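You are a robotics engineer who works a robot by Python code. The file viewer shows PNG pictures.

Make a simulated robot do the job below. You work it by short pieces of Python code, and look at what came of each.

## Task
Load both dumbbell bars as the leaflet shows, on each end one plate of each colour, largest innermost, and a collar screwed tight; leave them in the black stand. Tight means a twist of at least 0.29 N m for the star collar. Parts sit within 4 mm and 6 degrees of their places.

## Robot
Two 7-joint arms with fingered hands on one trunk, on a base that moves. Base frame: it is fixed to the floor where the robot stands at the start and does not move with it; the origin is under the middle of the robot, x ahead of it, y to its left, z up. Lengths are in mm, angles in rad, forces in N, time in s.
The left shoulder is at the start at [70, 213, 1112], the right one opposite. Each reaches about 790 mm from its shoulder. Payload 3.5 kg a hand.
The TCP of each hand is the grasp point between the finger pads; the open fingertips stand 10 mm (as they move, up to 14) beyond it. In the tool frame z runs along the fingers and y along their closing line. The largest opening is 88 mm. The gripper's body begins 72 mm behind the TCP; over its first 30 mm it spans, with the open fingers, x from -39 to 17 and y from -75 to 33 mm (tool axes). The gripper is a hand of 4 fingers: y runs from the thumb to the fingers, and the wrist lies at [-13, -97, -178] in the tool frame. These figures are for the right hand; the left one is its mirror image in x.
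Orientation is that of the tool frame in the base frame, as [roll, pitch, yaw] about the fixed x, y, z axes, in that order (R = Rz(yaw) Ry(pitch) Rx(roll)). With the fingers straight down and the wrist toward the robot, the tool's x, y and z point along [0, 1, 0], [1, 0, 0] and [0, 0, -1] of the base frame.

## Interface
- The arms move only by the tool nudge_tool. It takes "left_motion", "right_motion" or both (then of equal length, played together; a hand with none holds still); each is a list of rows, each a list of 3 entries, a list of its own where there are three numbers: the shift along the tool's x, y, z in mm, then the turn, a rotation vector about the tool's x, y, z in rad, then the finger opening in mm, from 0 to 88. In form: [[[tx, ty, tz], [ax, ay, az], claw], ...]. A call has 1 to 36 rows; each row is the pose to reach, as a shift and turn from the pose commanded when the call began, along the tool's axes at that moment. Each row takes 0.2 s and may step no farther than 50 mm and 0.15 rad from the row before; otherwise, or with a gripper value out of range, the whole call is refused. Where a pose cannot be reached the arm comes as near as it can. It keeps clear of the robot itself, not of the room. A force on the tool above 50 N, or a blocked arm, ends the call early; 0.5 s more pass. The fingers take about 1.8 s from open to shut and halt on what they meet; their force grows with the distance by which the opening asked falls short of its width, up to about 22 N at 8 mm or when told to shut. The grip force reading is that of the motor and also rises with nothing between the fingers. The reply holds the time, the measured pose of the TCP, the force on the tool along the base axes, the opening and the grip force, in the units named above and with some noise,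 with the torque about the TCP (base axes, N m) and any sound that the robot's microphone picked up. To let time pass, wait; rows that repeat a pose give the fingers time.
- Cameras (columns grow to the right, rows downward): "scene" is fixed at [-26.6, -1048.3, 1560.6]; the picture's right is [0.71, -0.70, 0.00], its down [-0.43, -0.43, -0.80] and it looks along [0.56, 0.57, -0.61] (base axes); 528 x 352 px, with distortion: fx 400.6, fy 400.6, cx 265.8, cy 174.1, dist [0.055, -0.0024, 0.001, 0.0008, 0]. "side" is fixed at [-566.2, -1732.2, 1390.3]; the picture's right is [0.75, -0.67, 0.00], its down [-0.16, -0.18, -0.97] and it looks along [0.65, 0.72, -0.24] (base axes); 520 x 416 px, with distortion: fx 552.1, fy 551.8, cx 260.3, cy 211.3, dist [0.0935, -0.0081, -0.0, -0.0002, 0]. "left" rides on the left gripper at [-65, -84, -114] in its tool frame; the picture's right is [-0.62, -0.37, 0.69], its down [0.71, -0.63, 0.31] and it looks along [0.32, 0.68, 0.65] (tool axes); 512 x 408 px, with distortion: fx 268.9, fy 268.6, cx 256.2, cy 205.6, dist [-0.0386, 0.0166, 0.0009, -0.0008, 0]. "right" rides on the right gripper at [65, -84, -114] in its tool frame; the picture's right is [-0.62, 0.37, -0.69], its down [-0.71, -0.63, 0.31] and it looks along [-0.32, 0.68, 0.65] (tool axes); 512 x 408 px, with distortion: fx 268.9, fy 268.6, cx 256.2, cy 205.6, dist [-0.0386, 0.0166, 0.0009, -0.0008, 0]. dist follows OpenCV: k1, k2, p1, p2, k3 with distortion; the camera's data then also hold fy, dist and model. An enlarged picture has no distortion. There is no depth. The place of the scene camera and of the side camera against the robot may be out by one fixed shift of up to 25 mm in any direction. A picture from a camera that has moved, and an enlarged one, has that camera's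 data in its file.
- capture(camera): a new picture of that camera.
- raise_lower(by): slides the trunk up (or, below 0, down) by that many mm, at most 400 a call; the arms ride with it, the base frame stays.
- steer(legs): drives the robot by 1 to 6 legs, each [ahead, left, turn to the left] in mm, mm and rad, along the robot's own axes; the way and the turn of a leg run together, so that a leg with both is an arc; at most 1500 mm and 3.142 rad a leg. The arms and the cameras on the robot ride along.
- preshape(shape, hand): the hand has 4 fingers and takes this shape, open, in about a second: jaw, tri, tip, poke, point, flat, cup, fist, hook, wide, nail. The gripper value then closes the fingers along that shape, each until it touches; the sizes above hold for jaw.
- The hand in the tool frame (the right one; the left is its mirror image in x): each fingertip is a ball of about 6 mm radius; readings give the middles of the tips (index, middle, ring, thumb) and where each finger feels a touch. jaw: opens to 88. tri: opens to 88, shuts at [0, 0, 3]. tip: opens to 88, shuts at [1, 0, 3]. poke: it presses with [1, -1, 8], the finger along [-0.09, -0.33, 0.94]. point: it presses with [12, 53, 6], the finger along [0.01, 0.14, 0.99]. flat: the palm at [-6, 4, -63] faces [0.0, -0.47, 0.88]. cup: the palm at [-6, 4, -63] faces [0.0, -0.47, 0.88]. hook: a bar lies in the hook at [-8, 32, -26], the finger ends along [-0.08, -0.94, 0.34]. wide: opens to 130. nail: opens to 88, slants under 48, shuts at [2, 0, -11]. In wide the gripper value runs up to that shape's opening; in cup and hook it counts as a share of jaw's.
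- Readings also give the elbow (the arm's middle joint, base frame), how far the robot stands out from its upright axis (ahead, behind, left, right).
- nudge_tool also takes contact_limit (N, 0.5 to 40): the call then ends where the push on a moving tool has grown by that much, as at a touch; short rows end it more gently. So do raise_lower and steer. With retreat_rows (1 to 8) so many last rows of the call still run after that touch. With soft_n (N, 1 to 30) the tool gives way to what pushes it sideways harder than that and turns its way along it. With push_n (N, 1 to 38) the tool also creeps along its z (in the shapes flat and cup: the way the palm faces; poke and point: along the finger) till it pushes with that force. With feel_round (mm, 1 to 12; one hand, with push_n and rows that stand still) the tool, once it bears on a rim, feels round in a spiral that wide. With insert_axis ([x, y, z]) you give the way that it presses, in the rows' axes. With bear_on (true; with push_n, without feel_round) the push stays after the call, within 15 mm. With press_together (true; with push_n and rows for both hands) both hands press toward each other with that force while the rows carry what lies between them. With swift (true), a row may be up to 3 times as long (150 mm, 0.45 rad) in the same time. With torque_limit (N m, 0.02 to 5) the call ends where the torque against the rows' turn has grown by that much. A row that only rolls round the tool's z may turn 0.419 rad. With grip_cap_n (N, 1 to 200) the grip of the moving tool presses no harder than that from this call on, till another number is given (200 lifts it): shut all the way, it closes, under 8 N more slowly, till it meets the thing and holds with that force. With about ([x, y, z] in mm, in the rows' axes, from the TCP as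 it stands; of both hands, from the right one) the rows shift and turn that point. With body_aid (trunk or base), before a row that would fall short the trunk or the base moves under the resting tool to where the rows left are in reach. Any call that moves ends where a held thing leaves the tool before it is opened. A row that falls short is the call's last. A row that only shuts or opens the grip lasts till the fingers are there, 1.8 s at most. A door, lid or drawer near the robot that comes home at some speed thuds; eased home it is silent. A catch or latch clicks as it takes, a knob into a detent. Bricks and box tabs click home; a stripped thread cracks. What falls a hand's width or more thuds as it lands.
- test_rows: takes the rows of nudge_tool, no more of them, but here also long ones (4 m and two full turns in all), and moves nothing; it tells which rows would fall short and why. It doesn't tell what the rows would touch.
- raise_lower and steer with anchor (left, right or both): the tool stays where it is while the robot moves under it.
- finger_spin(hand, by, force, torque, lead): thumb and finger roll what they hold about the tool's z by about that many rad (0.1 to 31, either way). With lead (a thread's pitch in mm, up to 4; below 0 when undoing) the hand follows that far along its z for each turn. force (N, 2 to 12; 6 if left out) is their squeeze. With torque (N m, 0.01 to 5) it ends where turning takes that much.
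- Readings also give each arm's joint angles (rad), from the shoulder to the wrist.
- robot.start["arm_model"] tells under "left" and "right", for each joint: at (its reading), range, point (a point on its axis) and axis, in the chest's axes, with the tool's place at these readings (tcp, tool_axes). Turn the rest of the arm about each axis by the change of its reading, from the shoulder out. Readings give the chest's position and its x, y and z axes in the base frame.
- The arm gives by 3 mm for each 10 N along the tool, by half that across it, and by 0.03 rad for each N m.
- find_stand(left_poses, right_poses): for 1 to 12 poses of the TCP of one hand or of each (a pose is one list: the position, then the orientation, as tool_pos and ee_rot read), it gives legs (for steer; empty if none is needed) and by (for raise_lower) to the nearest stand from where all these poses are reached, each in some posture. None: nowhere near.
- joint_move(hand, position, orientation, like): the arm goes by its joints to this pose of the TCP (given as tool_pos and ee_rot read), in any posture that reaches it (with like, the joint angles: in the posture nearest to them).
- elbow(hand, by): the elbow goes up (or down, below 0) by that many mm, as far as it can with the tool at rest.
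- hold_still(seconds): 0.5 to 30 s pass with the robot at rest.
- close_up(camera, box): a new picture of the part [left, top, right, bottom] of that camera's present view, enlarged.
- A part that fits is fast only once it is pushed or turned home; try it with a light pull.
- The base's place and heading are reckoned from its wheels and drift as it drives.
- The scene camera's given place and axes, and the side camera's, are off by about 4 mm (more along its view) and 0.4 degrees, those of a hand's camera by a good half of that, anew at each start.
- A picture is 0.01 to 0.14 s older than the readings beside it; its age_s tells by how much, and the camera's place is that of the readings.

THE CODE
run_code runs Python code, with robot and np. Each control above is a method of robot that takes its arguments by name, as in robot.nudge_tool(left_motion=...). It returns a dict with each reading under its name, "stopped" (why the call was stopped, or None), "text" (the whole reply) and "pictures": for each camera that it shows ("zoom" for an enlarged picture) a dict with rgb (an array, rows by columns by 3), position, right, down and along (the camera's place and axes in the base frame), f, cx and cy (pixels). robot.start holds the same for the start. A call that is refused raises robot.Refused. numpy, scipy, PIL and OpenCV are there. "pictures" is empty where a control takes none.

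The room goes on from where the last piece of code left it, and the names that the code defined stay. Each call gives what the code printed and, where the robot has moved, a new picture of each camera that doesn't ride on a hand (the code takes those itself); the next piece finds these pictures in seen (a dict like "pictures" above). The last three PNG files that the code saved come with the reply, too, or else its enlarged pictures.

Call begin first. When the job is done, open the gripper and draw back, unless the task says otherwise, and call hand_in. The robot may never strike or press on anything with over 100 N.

Request:
begin()

```text
The code runs in /workdir/runs/start0.
time_s: 0.0
left_tool_pos: [522.4, 32.1, 1167.6]
left_ee_rot: [-3.139, -0.004, 1.572]
left_ft_force: [-0.1, 0.0, 0.4]
left_wrist_torque: [0.02, 0.0, 0.01]
left_finger_gap: 87.6
left_grasp_force: 0.0
left_shape: jaw
left_fingertips: [[-4.5, 49.2, 1.4], [9.5, 49.9, 3.4], [23.2, 49.1, 0.3], [0.5, -49.7, 1.2]]
left_joint angles: [2.793, 0.003, 0.752, 1.508, 0.785, -0.621, -0.056]
left_elbow: [190.5, 193.5, 1382.1]
right_tool_pos: [210.3, -535.7, 1084.0]
right_ee_rot: [-3.141, -0.001, 1.571]
right_ft_force: [0.4, 1.1, -0.5]
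right_wrist_torque: [-0.01, 0.0, -0.01]
right_finger_gap: 87.6
right_grasp_force: 0.1
right_shape: jaw
right_fingertips: [[4.5, 48.4, 2.1], [-8.3, 49.9, 3.3], [-23.7, 50.0, -0.5], [0.4, -49.9, 0.8]]
right_joint angles: [2.962, 0.283, -1.777, 1.904, -1.258, -0.648, -0.799]
right_elbow: [115.0, -322.1, 1383.3]
trunk travel left (down, up): [-675.0, 165.0]
robot x, y, heading: [0.3, -0.6, -0.002]
stands out: [588.0, 265.0, 276.0, 599.0]
chest position: [1.7, -2.0, 1112.1]
chest axes: [[1.0, 0.0, -0.0018], [0.0, 1.0, 0.0016], [0.0018, -0.0016, 1.0]]
at 0 s; pictures: scene, side
```

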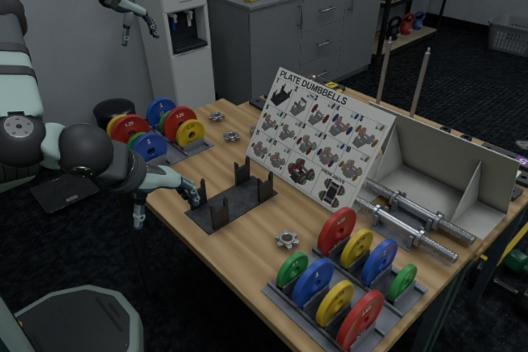

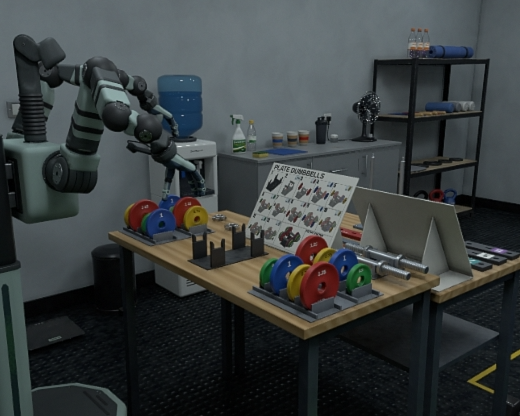

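```python
from PIL import Image
import time
def save(p,name,scale=1):
    im=Image.fromarray(np.asarray(p['rgb']).astype(np.uint8))
    if scale!=1: im=im.resize((int(im.width*scale),int(im.height*scale)),Image.LANCZOS)
    im.save(name)
print(robot.start.keys())
print(robot.start['arm_model'])
r=robot.close_up(camera='scene',box=[240,60,400,220]); z=r['pictures']['zoom']; print(z['rgb'].shape, {k:v for k,v in z.items() if k!='rgb'}); save(z,'a.png')
r=robot.capture(camera='left'); save(r['pictures']['left'],'b.png',2)
r=robot.capture(camera='right'); save(r['pictures']['right'],'c.png',2)
print(r['text'])
```

```text
dict_keys(['stopped', 'text', 'time_s', 'left_tool_pos', 'left_ee_rot', 'left_ft_force', 'left_wrist_torque', 'left_finger_gap', 'left_grasp_force', 'left_shape', 'left_fingertips', 'left_joint angles', 'left_elbow', 'right_tool_pos', 'right_ee_rot', 'right_ft_force', 'right_wrist_torque', 'right_finger_gap', 'right_grasp_force', 'right_shape', 'right_fingertips', 'right_joint angles', 'right_elbow', 'trunk travel left (down, up)', 'robot x, y, heading', 'stands out', 'chest position', 'chest axes', 'pictures', 'arm_model'])
{'left': {'at': [2.79305, 0.00332, 0.75311, 1.50866, 0.78453, -0.62046, -0.05568], 'range': [[-1.15192, 2.96706], [-0.40143, 2.56563], [-2.56563, 2.56563], [0.03491, 2.51327], [-1.46608, 1.46608], [-2.00713, 2.00713], [-3.00197, 3.00197]], 'point': [[68.0, 147.1, 0.1], [68.0, 214.6, -0.1], [98.1, 215.1, 83.2], [188.2, 196.3, 270.4], [353.4, 46.4, 256.8], [422.4, 48.7, 235.3], [455.6, 48.6, 191.4]], 'axis': [[0.0, -1.0, 0.0016], [-0.9405, 0.0005, 0.3399], [-0.3399, -0.0048, -0.9405], [0.6423, 0.7292, -0.2359], [0.2965, 0.0474, 0.9539], [0.0448, -0.9984, 0.0357], [-0.6038, 0.0014, 0.7972]], 'slides': [False, False, False, False, False, False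, False], 'tcp': [519.7, 35.8, 57.7], 'tool_axes': [[-0.0003, 1.0, -0.002], [1.0, 0.0003, 0.0024], [0.0024, -0.002, -1.0]]}, 'right': {'at': [2.9613, 0.28344, -1.77692, 1.90328, -1.25751, -0.64717, -0.79884], 'range': [[-1.15192, 2.96706], [-0.40143, 2.56563], [-2.56563, 2.56563], [0.03491, 2.51327], [-1.46608, 1.46608], [-2.00713, 2.00713], [-3.00197, 3.00197]], 'point': [[68.0, -143.7, 0.5], [68.0, -211.2, 0.6], [83.1, -235.8, 84.3], [111.1, -320.4, 272.9], [48.7, -513.7, 179.6], [107.7, -545.0, 152.1], [140.9, -545.1, 108.2]], 'axis': [[0.0, -1.0, 0.0016], [0.9841, -0.0003, -0.1775], [0.1704, -0.2782, 0.9453], [0.9531, -0.1969, -0.2298], [-0.0795, 0.5698, -0.8179], [-0.5715, -0.6983, -0.431], [0.6037, -0.002, -0.7972]], 'slides': [False, False, False, False, False, False, False], 'tcp': [205.0, -532.9, -25.6], 'tool_axes': [[0.0003, 1.0, -0.0023], [1.0, -0.0003, 0.0023], [0.0023, -0.0023, -1.0]]}}
(354, 528, 3) {'position': array([  -26.6, -1048.3,  1560.6]), 'right': array([ 0.7102, -0.704 ,  0.    ]), 'down': array([-0.4263, -0.4301, -0.7958]), 'along': array([ 0.5602,  0.5652, -0.6056]), 'f': 889.3, 'cx': 144.6, 'cy': 252.2, 'age_s': 0.067}
taken
at 0 s; pictures: a.png, b.png, c.png
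```

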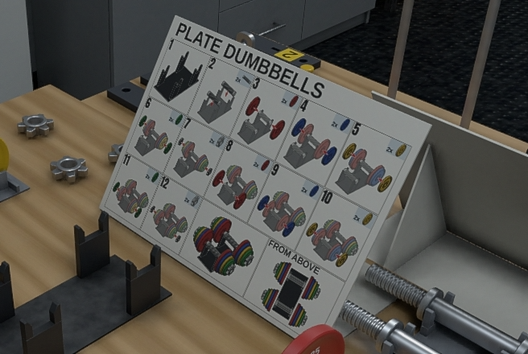

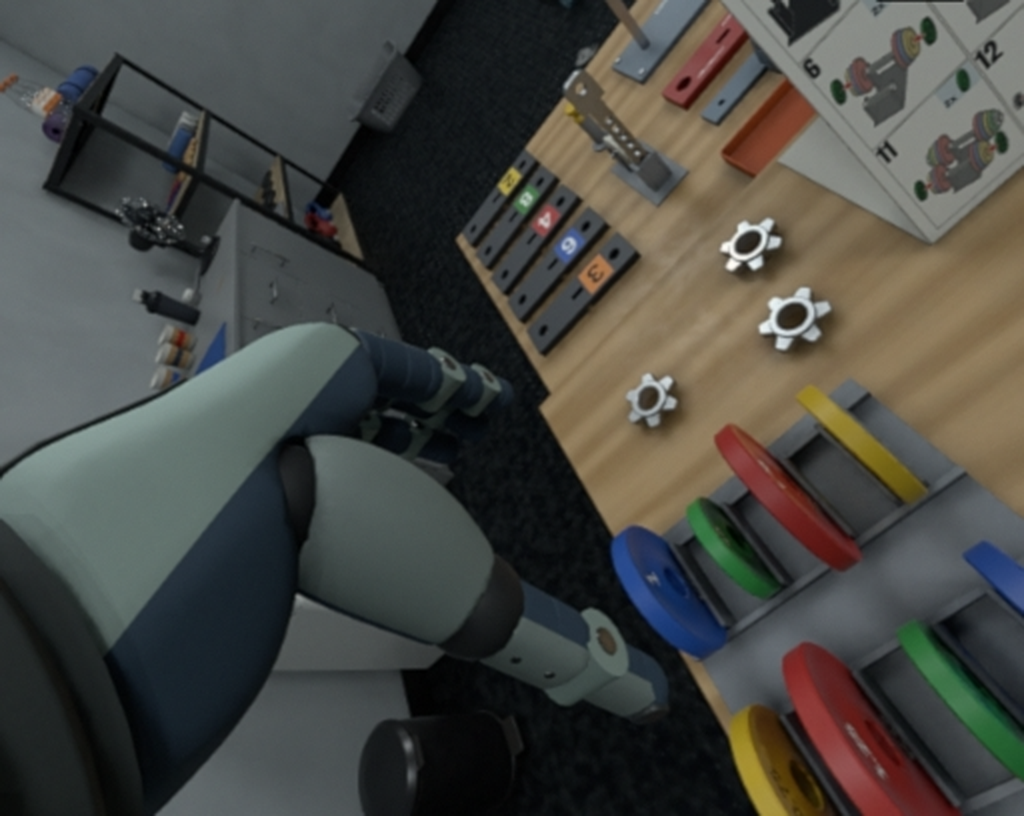

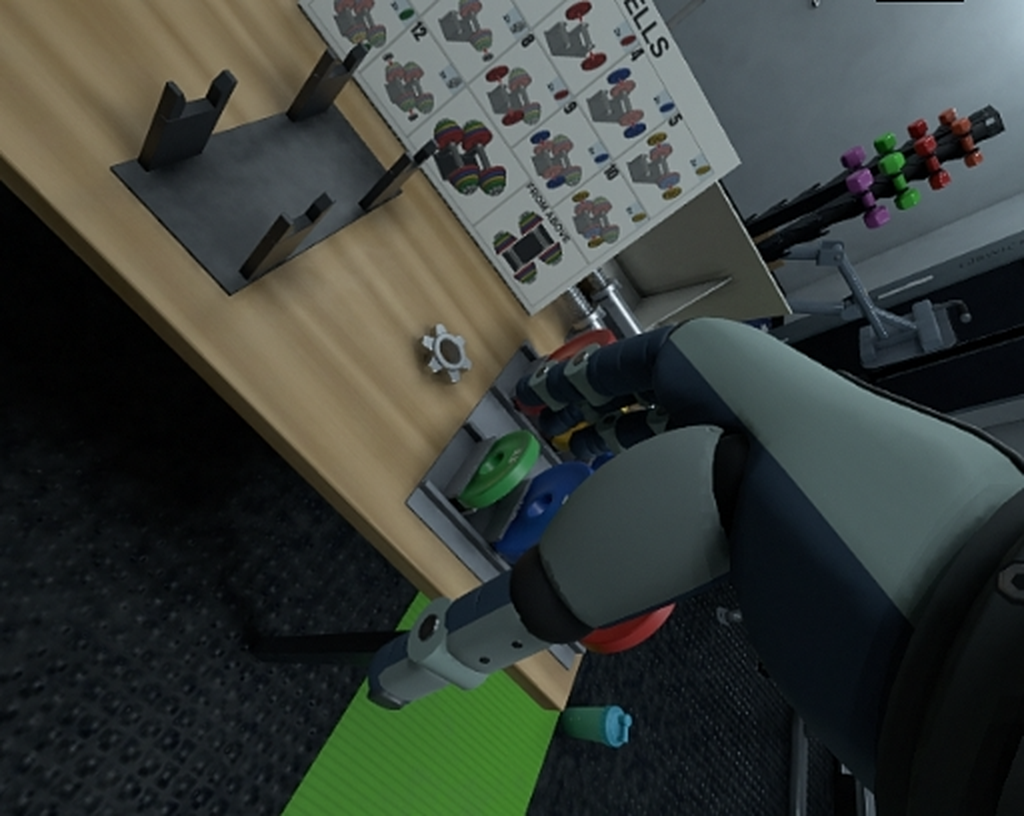

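```python
def zoom(cam,box,name=None,scale=2):
    r=robot.close_up(camera=cam,box=[int(b) for b in box]); z=r['pictures']['zoom']
    if name: save(z,name,scale)
    return z
z=zoom('scene',[255,75,343,134],'a.png')
z=zoom('scene',[305,95,393,154],'b.png')
z=zoom('scene',[245,115,333,174],'c.png')
print({k:v for k,v in z.items() if k!='rgb'})
print({k:v for k,v in robot.start['pictures']['scene'].items() if k!='rgb'})
```

```text
{'position': array([  -26.6, -1048.3,  1560.6]), 'right': array([ 0.7102, -0.704 ,  0.    ]), 'down': array([-0.4263, -0.4301, -0.7958]), 'along': array([ 0.5602,  0.5652, -0.6056]), 'f': 2407.1, 'cx': 124.9, 'cy': 354.5, 'age_s': 0.067}
{'position': array([  -26.6, -1048.3,  1560.6]), 'right': array([ 0.7102, -0.704 ,  0.    ]), 'down': array([-0.4263, -0.4301, -0.7958]), 'along': array([ 0.5602,  0.5652, -0.6056]), 'f': 400.6, 'cx': 265.8, 'cy': 174.1, 'fy': 400.6, 'dist': array([ 0.055 , -0.0024,  0.001 ,  0.0008,  0.    ]), 'model': 'radial', 'age_s': 0.067}
at 0 s; pictures: a.png, b.png, c.png
```

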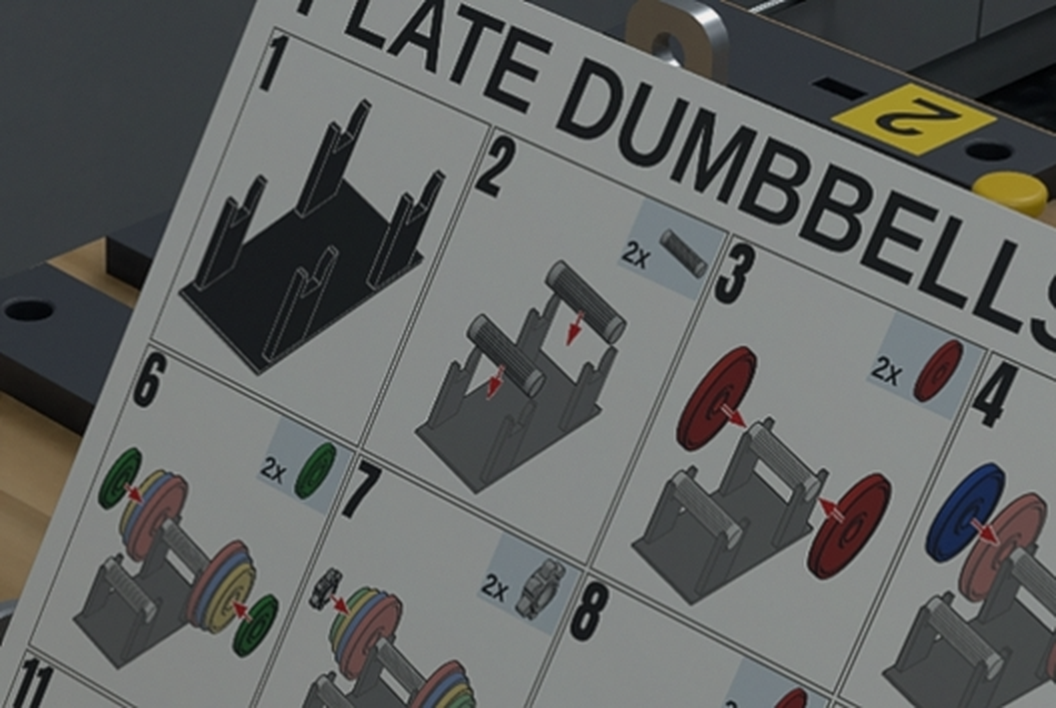

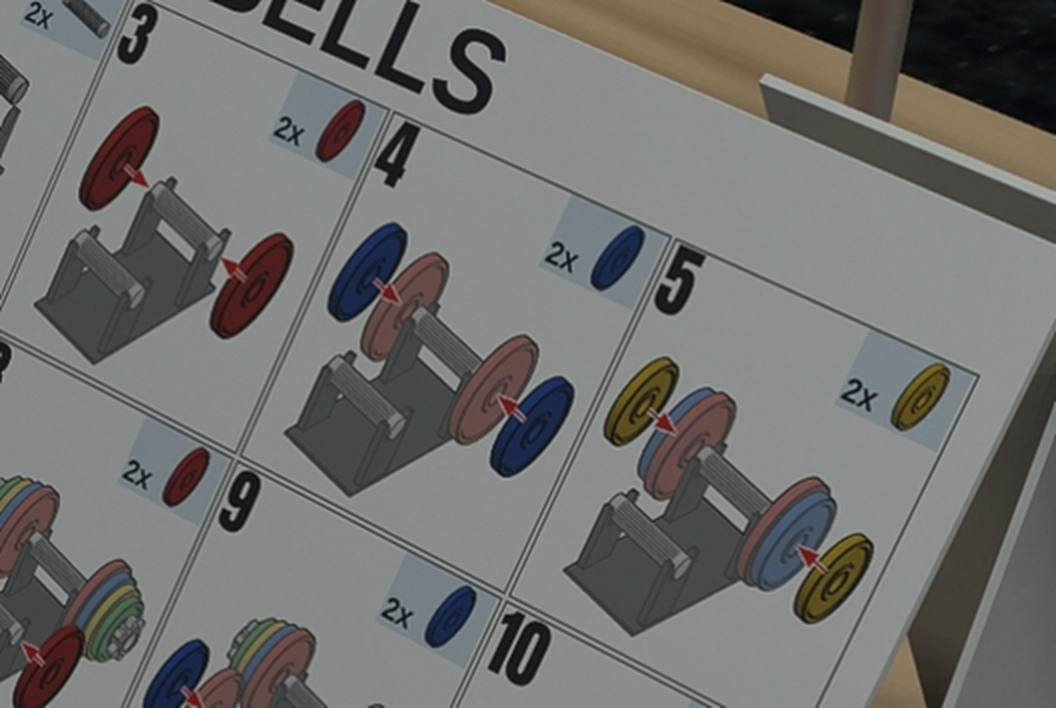

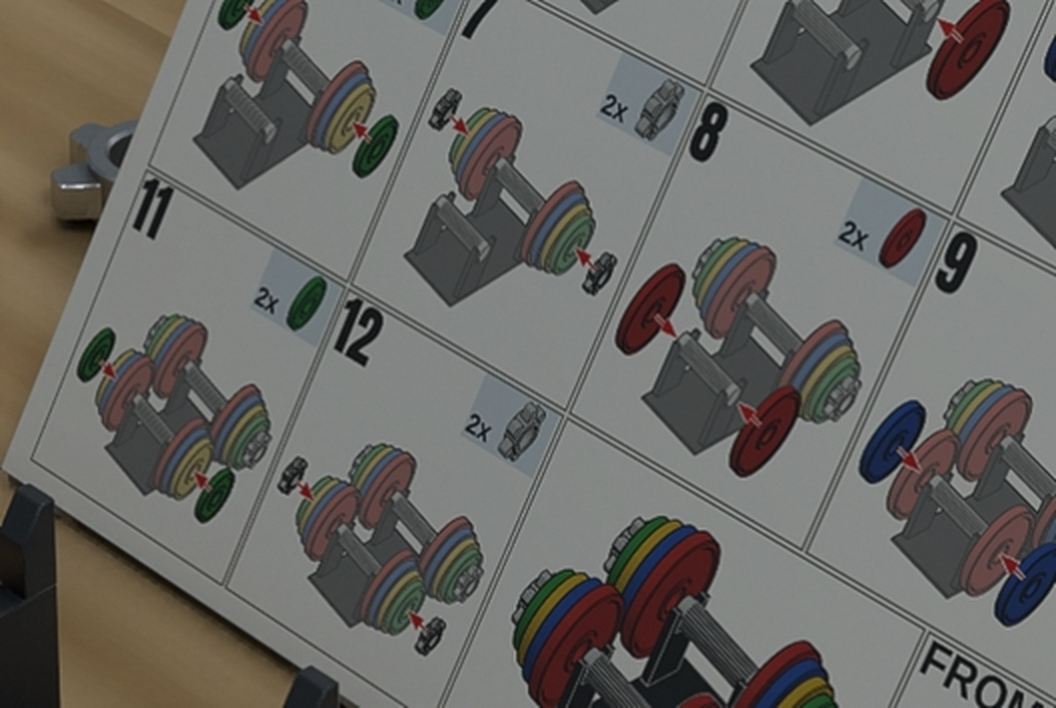

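```python
z=zoom('scene',[285,145,385,212],'a.png')
z=zoom('scene',[340,150,500,270],'b.png')
z=zoom('scene',[170,140,310,250],'c.png')
```

```text
at 0 s; pictures: a.png, b.png, c.png
```

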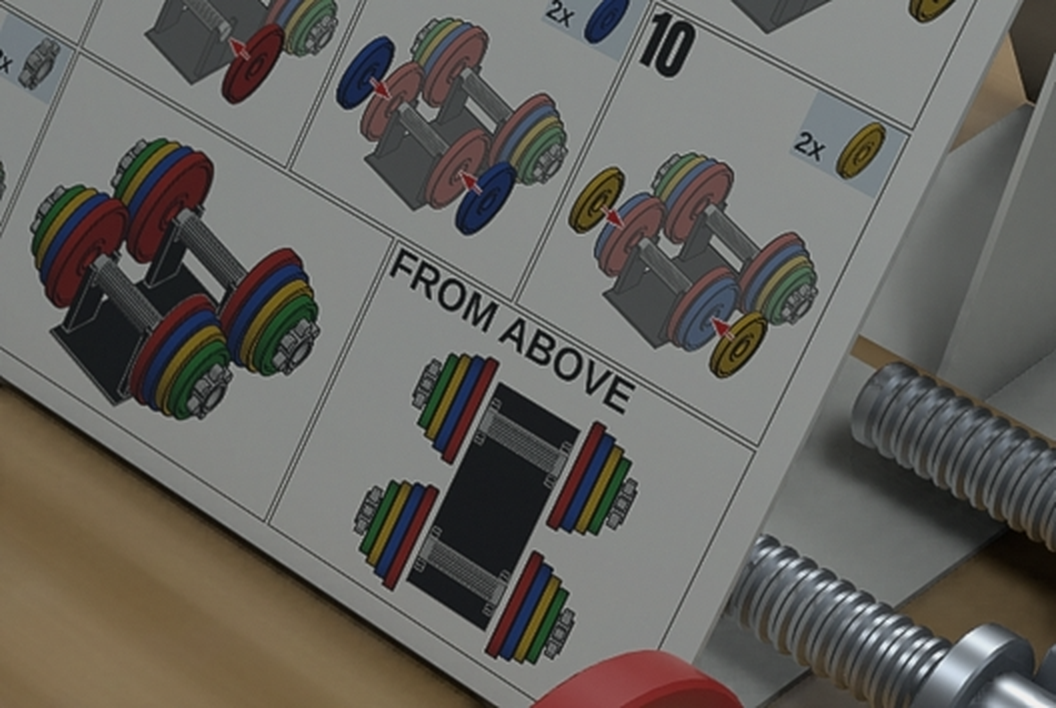

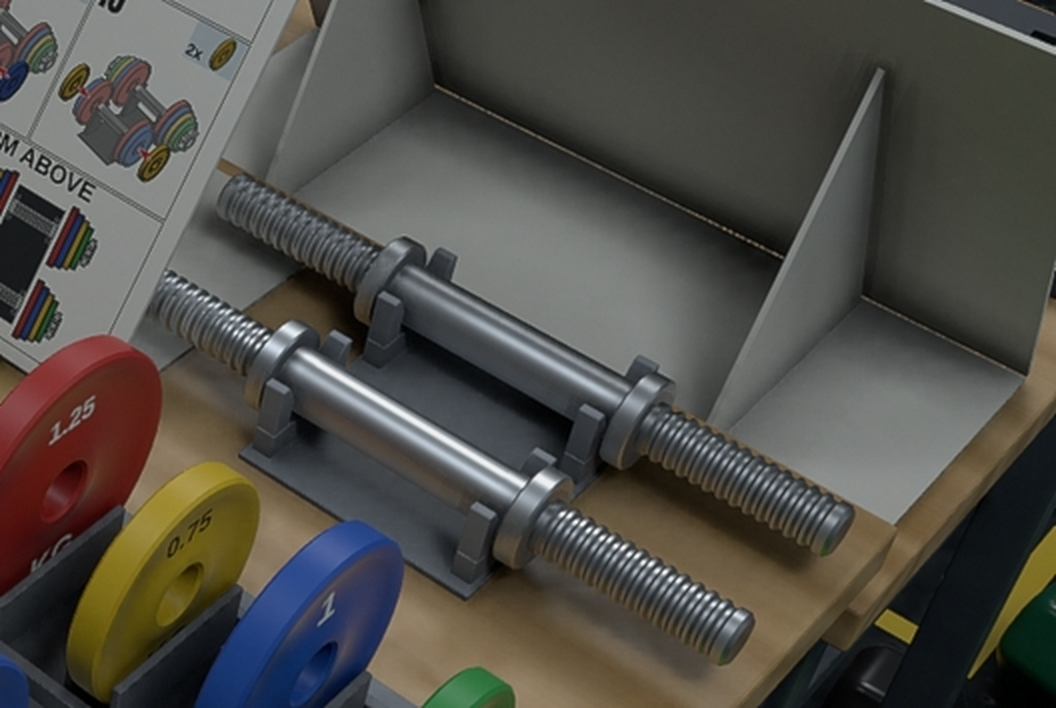

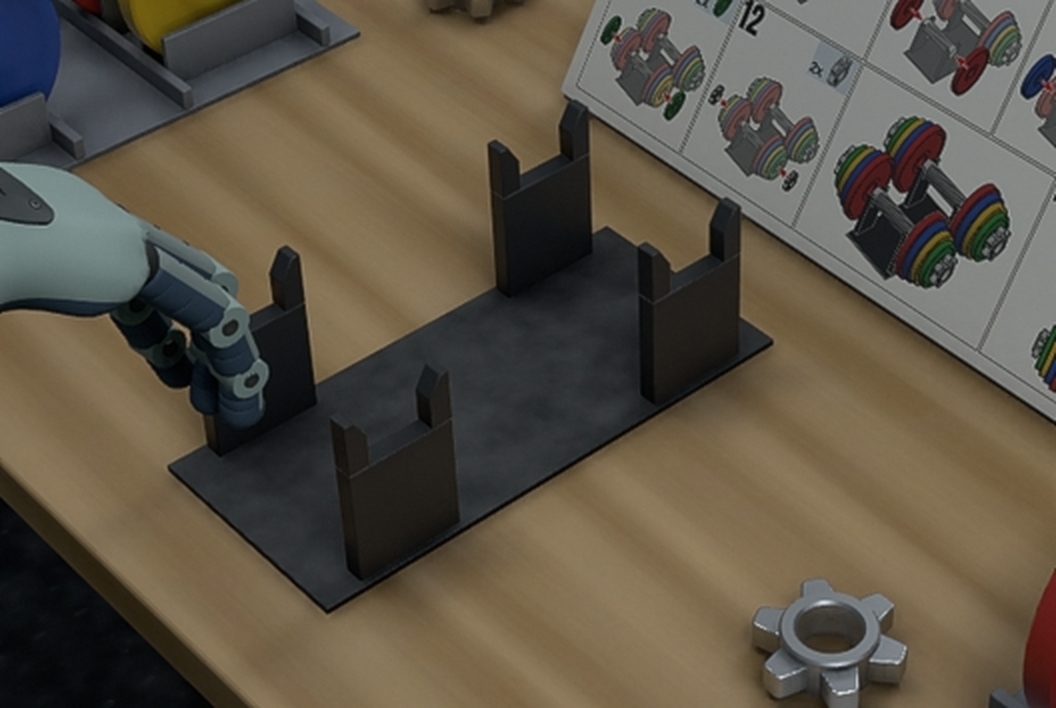

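```python
z=zoom('scene',[250,195,440,352],'a.png')
z=zoom('scene',[95,85,255,185],'b.png')
z=zoom('side',[100,170,300,300],'c.png')
```

```text
at 0 s; pictures: a.png, b.png, c.png
```

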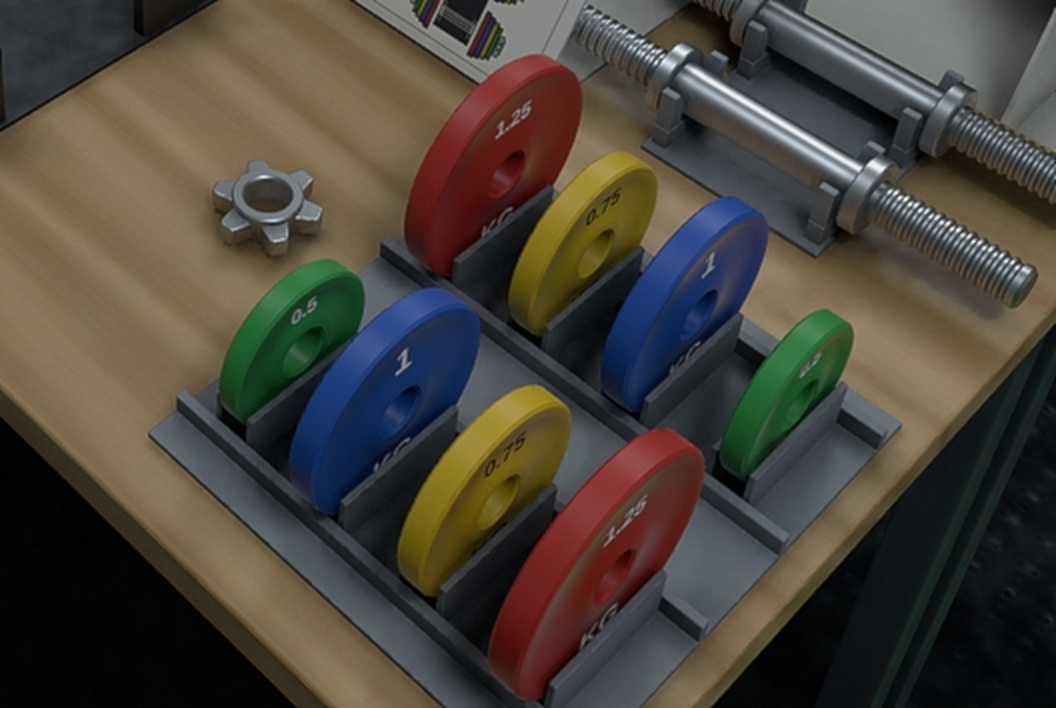

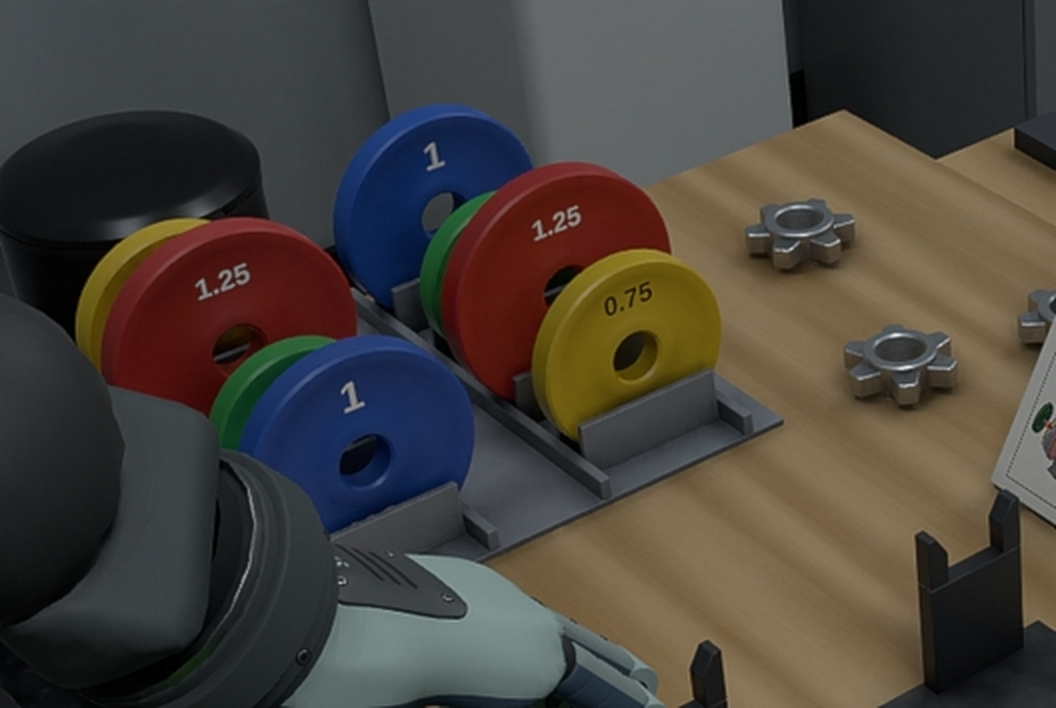

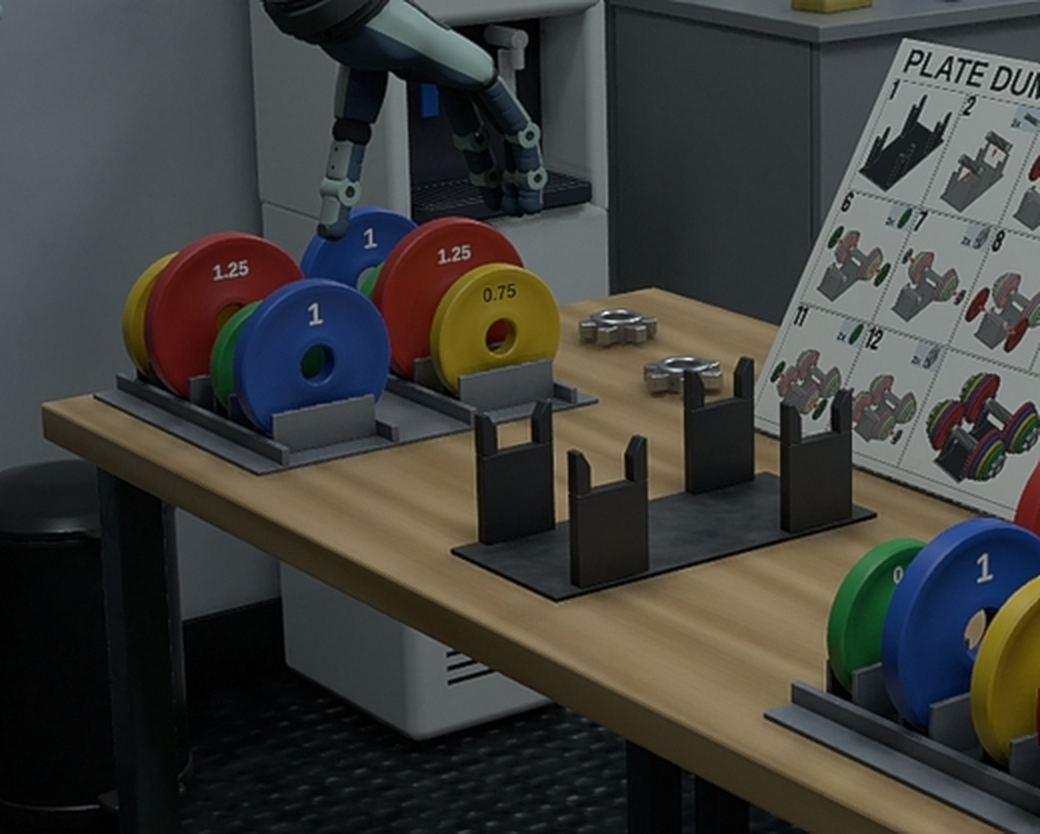

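```python
z=zoom('side',[240,200,450,340],'a.png')
z=zoom('side',[180,205,280,285],'b.png')
z=zoom('side',[330,220,440,300],'c.png')
```

```text
at 0 s; pictures: a.png, b.png, c.png
```

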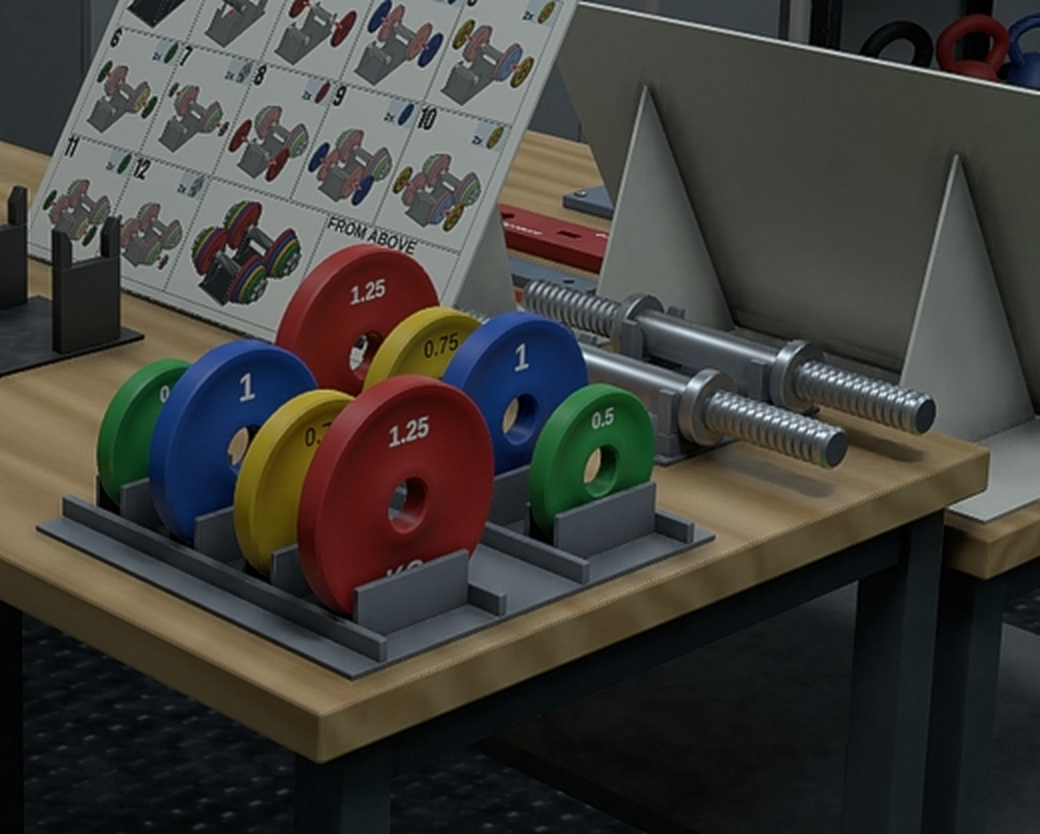

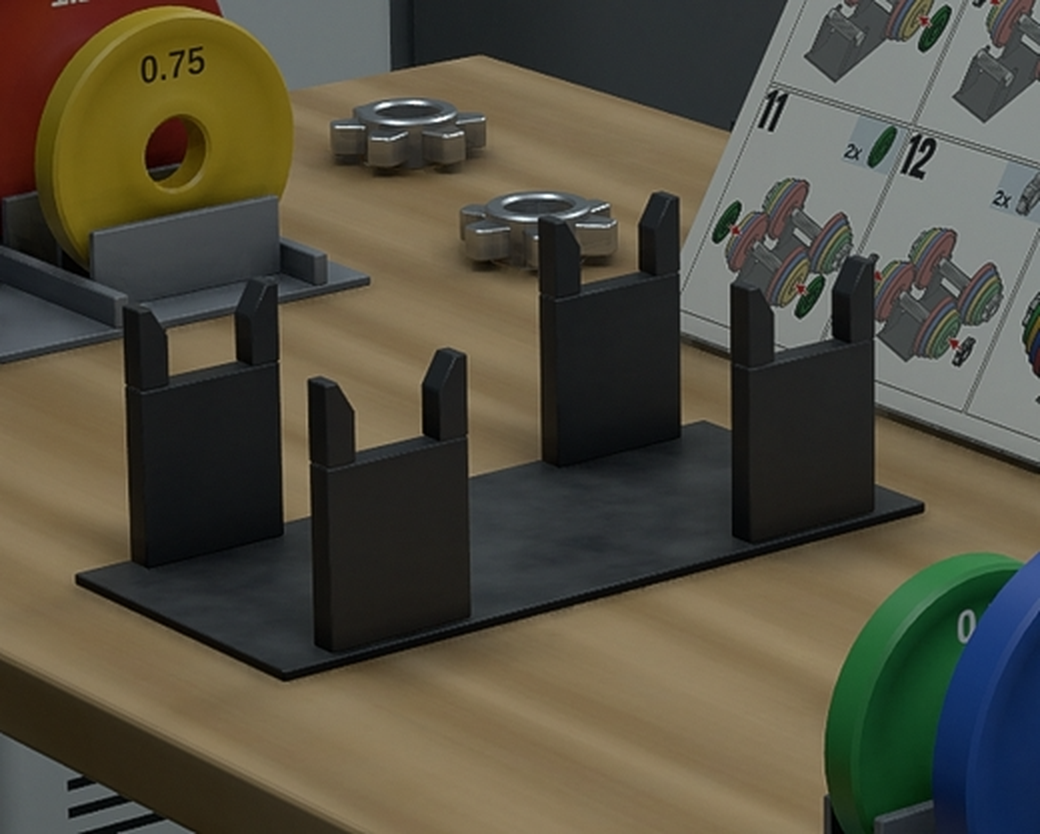

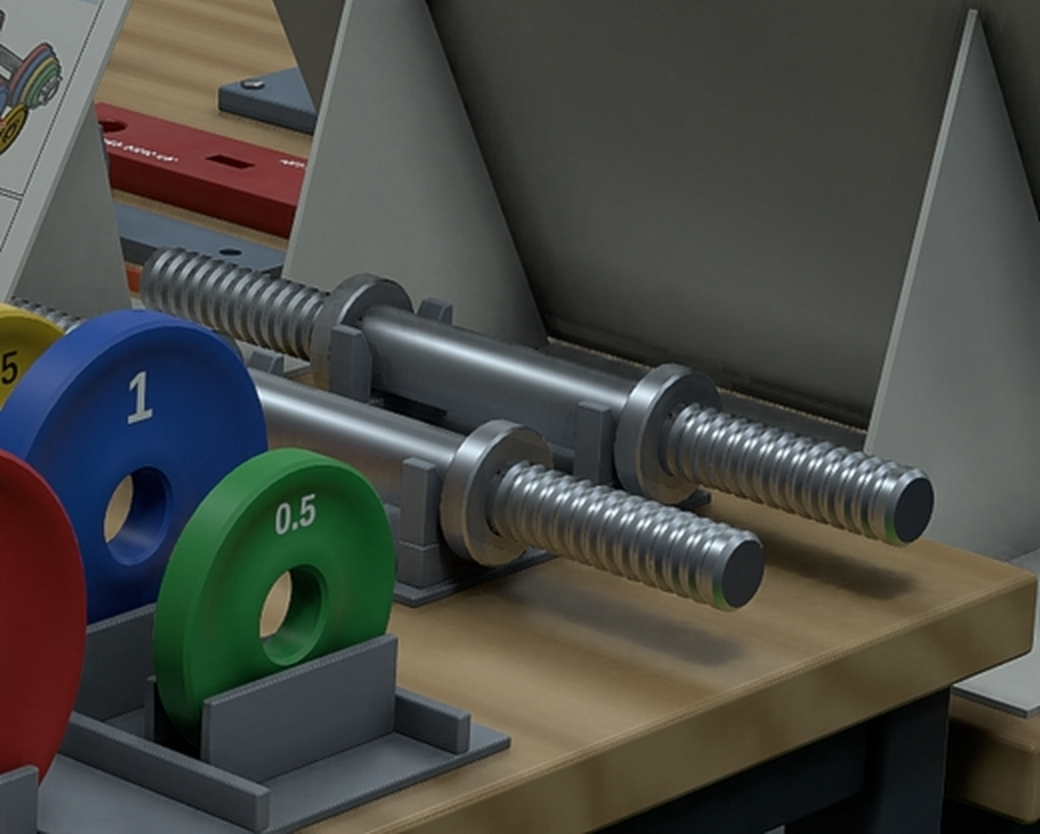

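```python
import cv2
from scipy.spatial.transform import Rotation as Rot
from scipy.optimize import least_squares
np.set_printoptions(precision=2,suppress=True,linewidth=160)
def cam_of(p): return {k:(np.array(v) if k in('position','right','down','along','dist') else v) for k,v in p.items() if k!='rgb'}
def ray(p,uv,s=1):
    u=(uv[0]+0.5)/s-0.5; v=(uv[1]+0.5)/s-0.5
    fy=p.get('fy',p['f'])
    if p.get('dist') is not None:
        K=np.array([[p['f'],0,p['cx']],[0,fy,p['cy']],[0,0,1.]])
        x,y=cv2.undistortPoints(np.array([[[u,v]]],float),K,np.array(p['dist'],float))[0,0]
    else: x=(u-p['cx'])/p['f']; y=(v-p['cy'])/fy
    d=x*np.array(p['right'])+y*np.array(p['down'])+np.array(p['along'])
    return np.array(p['position'],float),d/np.linalg.norm(d)
def proj(p,X,s=1):
    X=np.atleast_2d(np.array(X,float))-np.array(p['position'])
    c=np.stack([X@np.array(p['right']),X@np.array(p['down']),X@np.array(p['along'])],1)
    x=c[:,0]/c[:,2]; y=c[:,1]/c[:,2]
    if p.get('dist') is not None:
        k1,k2,p1,p2,k3=p['dist']; r2=x*x+y*y; rad=1+k1*r2+k2*r2**2+k3*r2**3
        x,y=x*rad+2*p1*x*y+p2*(r2+2*x*x), y*rad+p1*(r2+2*y*y)+2*p2*x*y
    u=p['f']*x+p['cx']; v=p.get('fy',p['f'])*y+p['cy']
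    return np.stack([(u+0.5)*s-0.5,(v+0.5)*s-0.5],1)
def tri(rays):
    A=np.zeros((3,3)); b=np.zeros(3)
    for o,d in rays:
        M=np.eye(3)-np.outer(d,d); A+=M; b+=M@o
    X=np.linalg.solve(A,b)
    return X,[round(float(np.linalg.norm(np.cross(X-o,d))),1) for o,d in rays]
def onplane(r,val,ax=2):
    o,d=r; return o+d*(val-o[ax])/d[ax]
zs1=zoom('scene',[170,140,310,250]); zd1=zoom('side',[180,205,280,285])
for n,a,b in [('NL',(168,467),(76,577)),('NR',(329,609),(287,675)),('FR',(773,341),(923,505)),('FL',(607,227),(703,421)),
  ('post NR near-top',(337,419),(318,380)),('post NR far-top',(436,367),(452,351)),('post FR near',(646,246),(742,285)),('post FR far',(729,201),(861,258)),('post FL near',(497,143),(549,217)),('post FL far',(577,102),(666,195)),('post NL far',(287,249),(265,281)),
  ('NR shoulder',(351,476),(328,468)),('NR base',(362,579),(332,650)),('NR base far',(459,521),(470,615))]:
    print(n,*tri([ray(zs1,a,2),ray(zd1,b,2)]))
zs2=zoom('scene',[340,150,500,270]); zd2=zoom('side',[330,220,440,300])
for n,a,b in [('bar1 end',(735,640),(741,573)),('bar2 end',(836,531),(913,509)),('table corner',(895,528),(1036,575)),('holder corner',(468,598),(412,603))]:
    print(n,*tri([ray(zs2,a,2),ray(zd2,b,2)]))
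zs3=zoom('scene',[250,195,440,352]); zd3=zoom('side',[240,200,450,340])
for n,a,b in [('rack NL',(149,434),(37,527)),('rack FR',(901,427),(714,536)),('red near hole',(615,577),(407,504)),('green far hole',(803,403),(601,471)),('blue far hole',(701,315),(521,420))]:
    print(n,*tri([ray(zs3,a,2),ray(zd3,b,2)]))
zs4=zoom('scene',[95,85,255,185]); zd4=zoom('side',[100,170,300,300])
for n,a,b in [('blue near hole',(365,461),(317,364)),('yel far hole',(634,356),(501,337)),('rack FR',(783,423),(598,400)),('col1',(800,217),(618,315)),('col2',(901,346),(683,363)),('table FL',(842,110),(654,289))]:
    print(n,*tri([ray(zs4,a,2),ray(zd4,b,2)]))
```

```text
NL [ 395.53 -297.32  793.56] [0.2, 0.2]
NR [ 391.66 -414.04  793.92] [0.2, 0.2]
FR [ 642.87 -423.02  793.72] [1.2, 1.2]
FL [ 648.65 -305.43  793.08] [0.9, 0.9]
post NR near-top [ 411.52 -405.89  880.06] [0.1, 0.1]
post NR far-top [ 459.68 -409.19  880.05] [0.2, 0.2]
post FR near [ 576.45 -409.52  878.25] [0.8, 0.8]
post FR far [ 624.55 -412.29  878.53] [0.7, 0.7]
post FL near [ 581.28 -306.82  878.17] [0.9, 0.9]
post FL far [ 631.16 -306.82  876.53] [0.4, 0.4]
post NL far [ 467.06 -302.38  877.46] [0.6, 0.6]
NR shoulder [ 410.43 -412.07  854.24] [0.5, 0.5]
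NR base [ 410.1  -412.42  796.92] [0.5, 0.5]
NR base far [ 461.34 -414.14  796.37] [0.4, 0.4]
bar1 end [ 733.25 -907.42  827.25] [1.7, 1.7]
bar2 end [ 820.73 -910.6   826.99] [1.7, 1.7]
table corner [ 878.11 -921.71  794.27] [2.2, 2.2]
holder corner [ 705.06 -811.38  797.6 ] [2.7, 2.7]
rack NL [ 364.33 -636.9   797.28] [0.7, 0.7]
rack FR [ 631.64 -899.6   800.05] [1.8, 1.8]
red near hole [ 417.92 -864.    865.4 ] [1.9, 1.9]
green far hole [ 570.9  -868.26  845.25] [2.9, 2.9]
blue far hole [ 573.15 -809.24  857.38] [2.2, 2.2]
blue near hole [457.59 -45.67 850.83] [0.6, 0.6]
yel far hole [611.77 -48.15 843.2 ] [0.7, 0.7]
rack FR [673.14 -84.11 791.08] [0.3, 0.3]
col1 [805.52  62.85 804.67] [0.3, 0.3]
col2 [752.14 -87.56 805.63] [0.9, 0.9]
table FL [942.15 190.31 779.67] [0.1, 0.1]
at 0 s; pictures: 022_zoom.png, 023_zoom.png, 024_zoom.png
```

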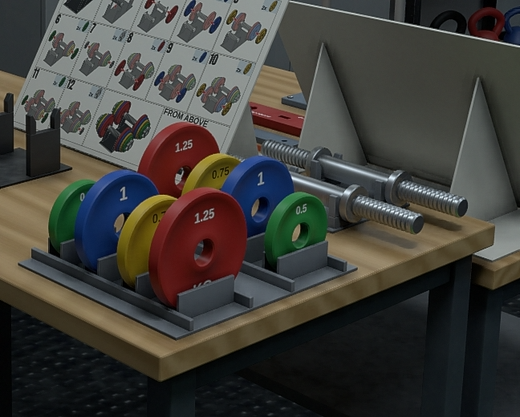

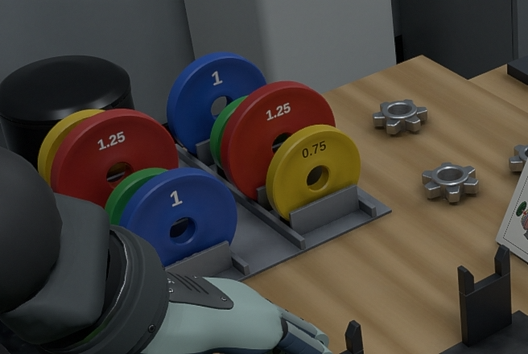

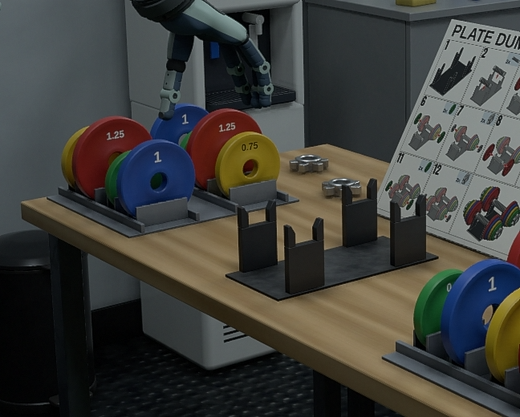

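```python
z=zoom('side',[0,0,260,208],'a.png'); zd5=z
z=zoom('side',[0,208,260,416],'b.png'); zd6=z
z=zoom('scene',[0,100,380,352],'c.png'); zs5=z
S=robot.start['pictures']['scene']; D=robot.start['pictures']['side']
zs=zoom('scene',[240,60,400,220]); zd=zoom('side',[240,150,380,270])
```

```text
at 0 s; pictures: a.png, b.png, c.png
```

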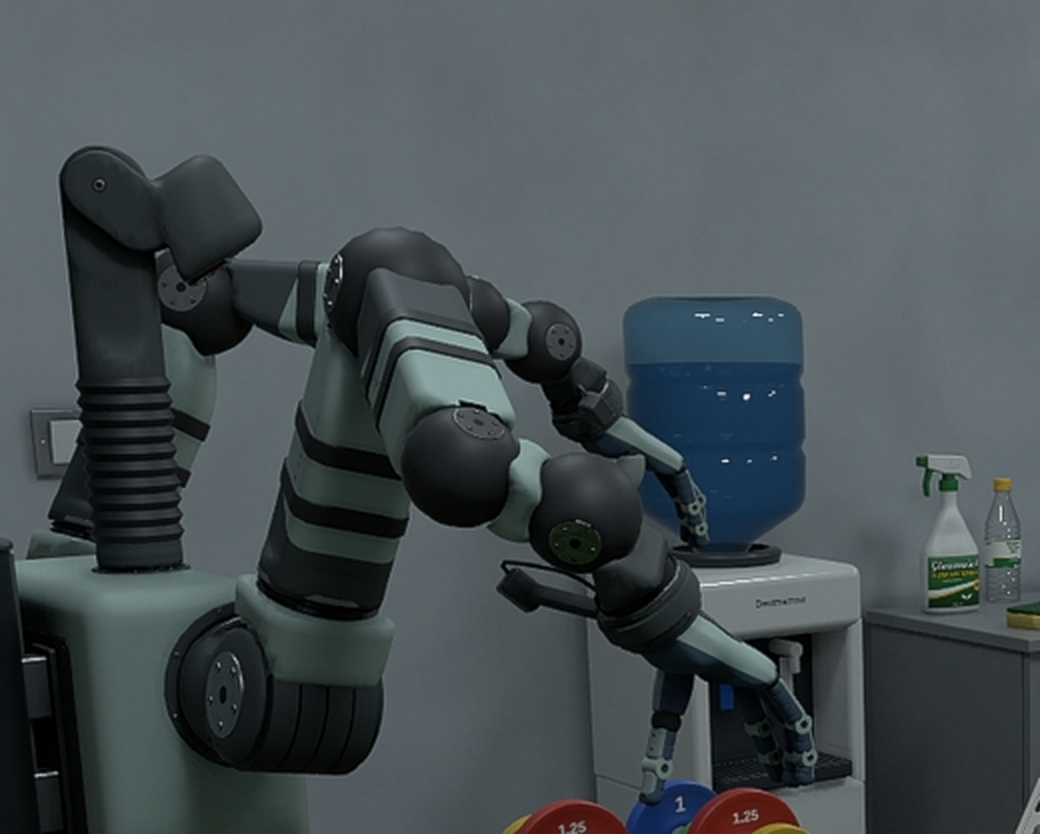

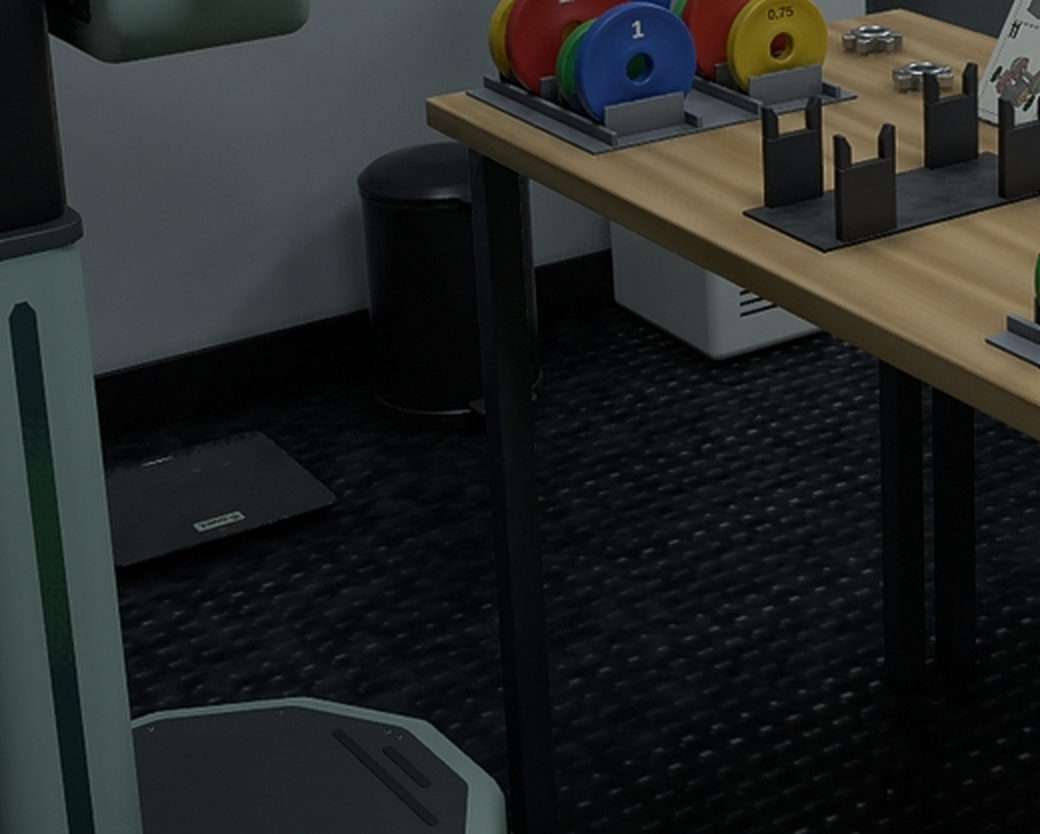

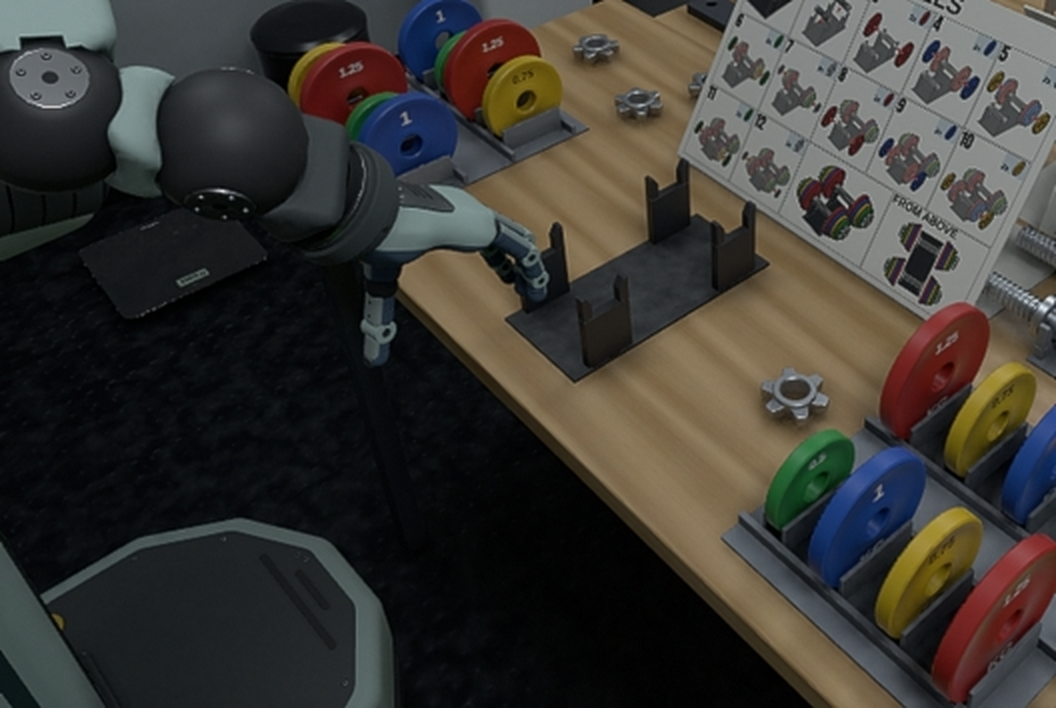

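```python
save(zs,'a.png',2); save(zd,'b.png',2)
print('table NL',onplane(ray(zd4,(43,404),2),788)); print('table NR',onplane(ray(zd3,(322,716),2),796))
print('edge',onplane(ray(zs5,(560,432),2),792))
print('collar R',onplane(ray(zs5,(794,388),2),810))
print('base front', onplane(ray(zs5,(382,610),2),250),tri([ray(zs5,(240,519),2),ray(zd6,(304,698),2)]))
```

```text
table NL [366.34 189.87 788.  ]
table NR [ 315.41 -902.44  796.  ]
edge [ 344.15 -452.17  792.  ]
collar R [ 518.69 -573.84  810.  ]
base front [ 252.15 -111.6   250.  ] (array([191.47, 180.24, 223.84]), [1.0, 1.0])
at 0 s; pictures: a.png, b.png
```

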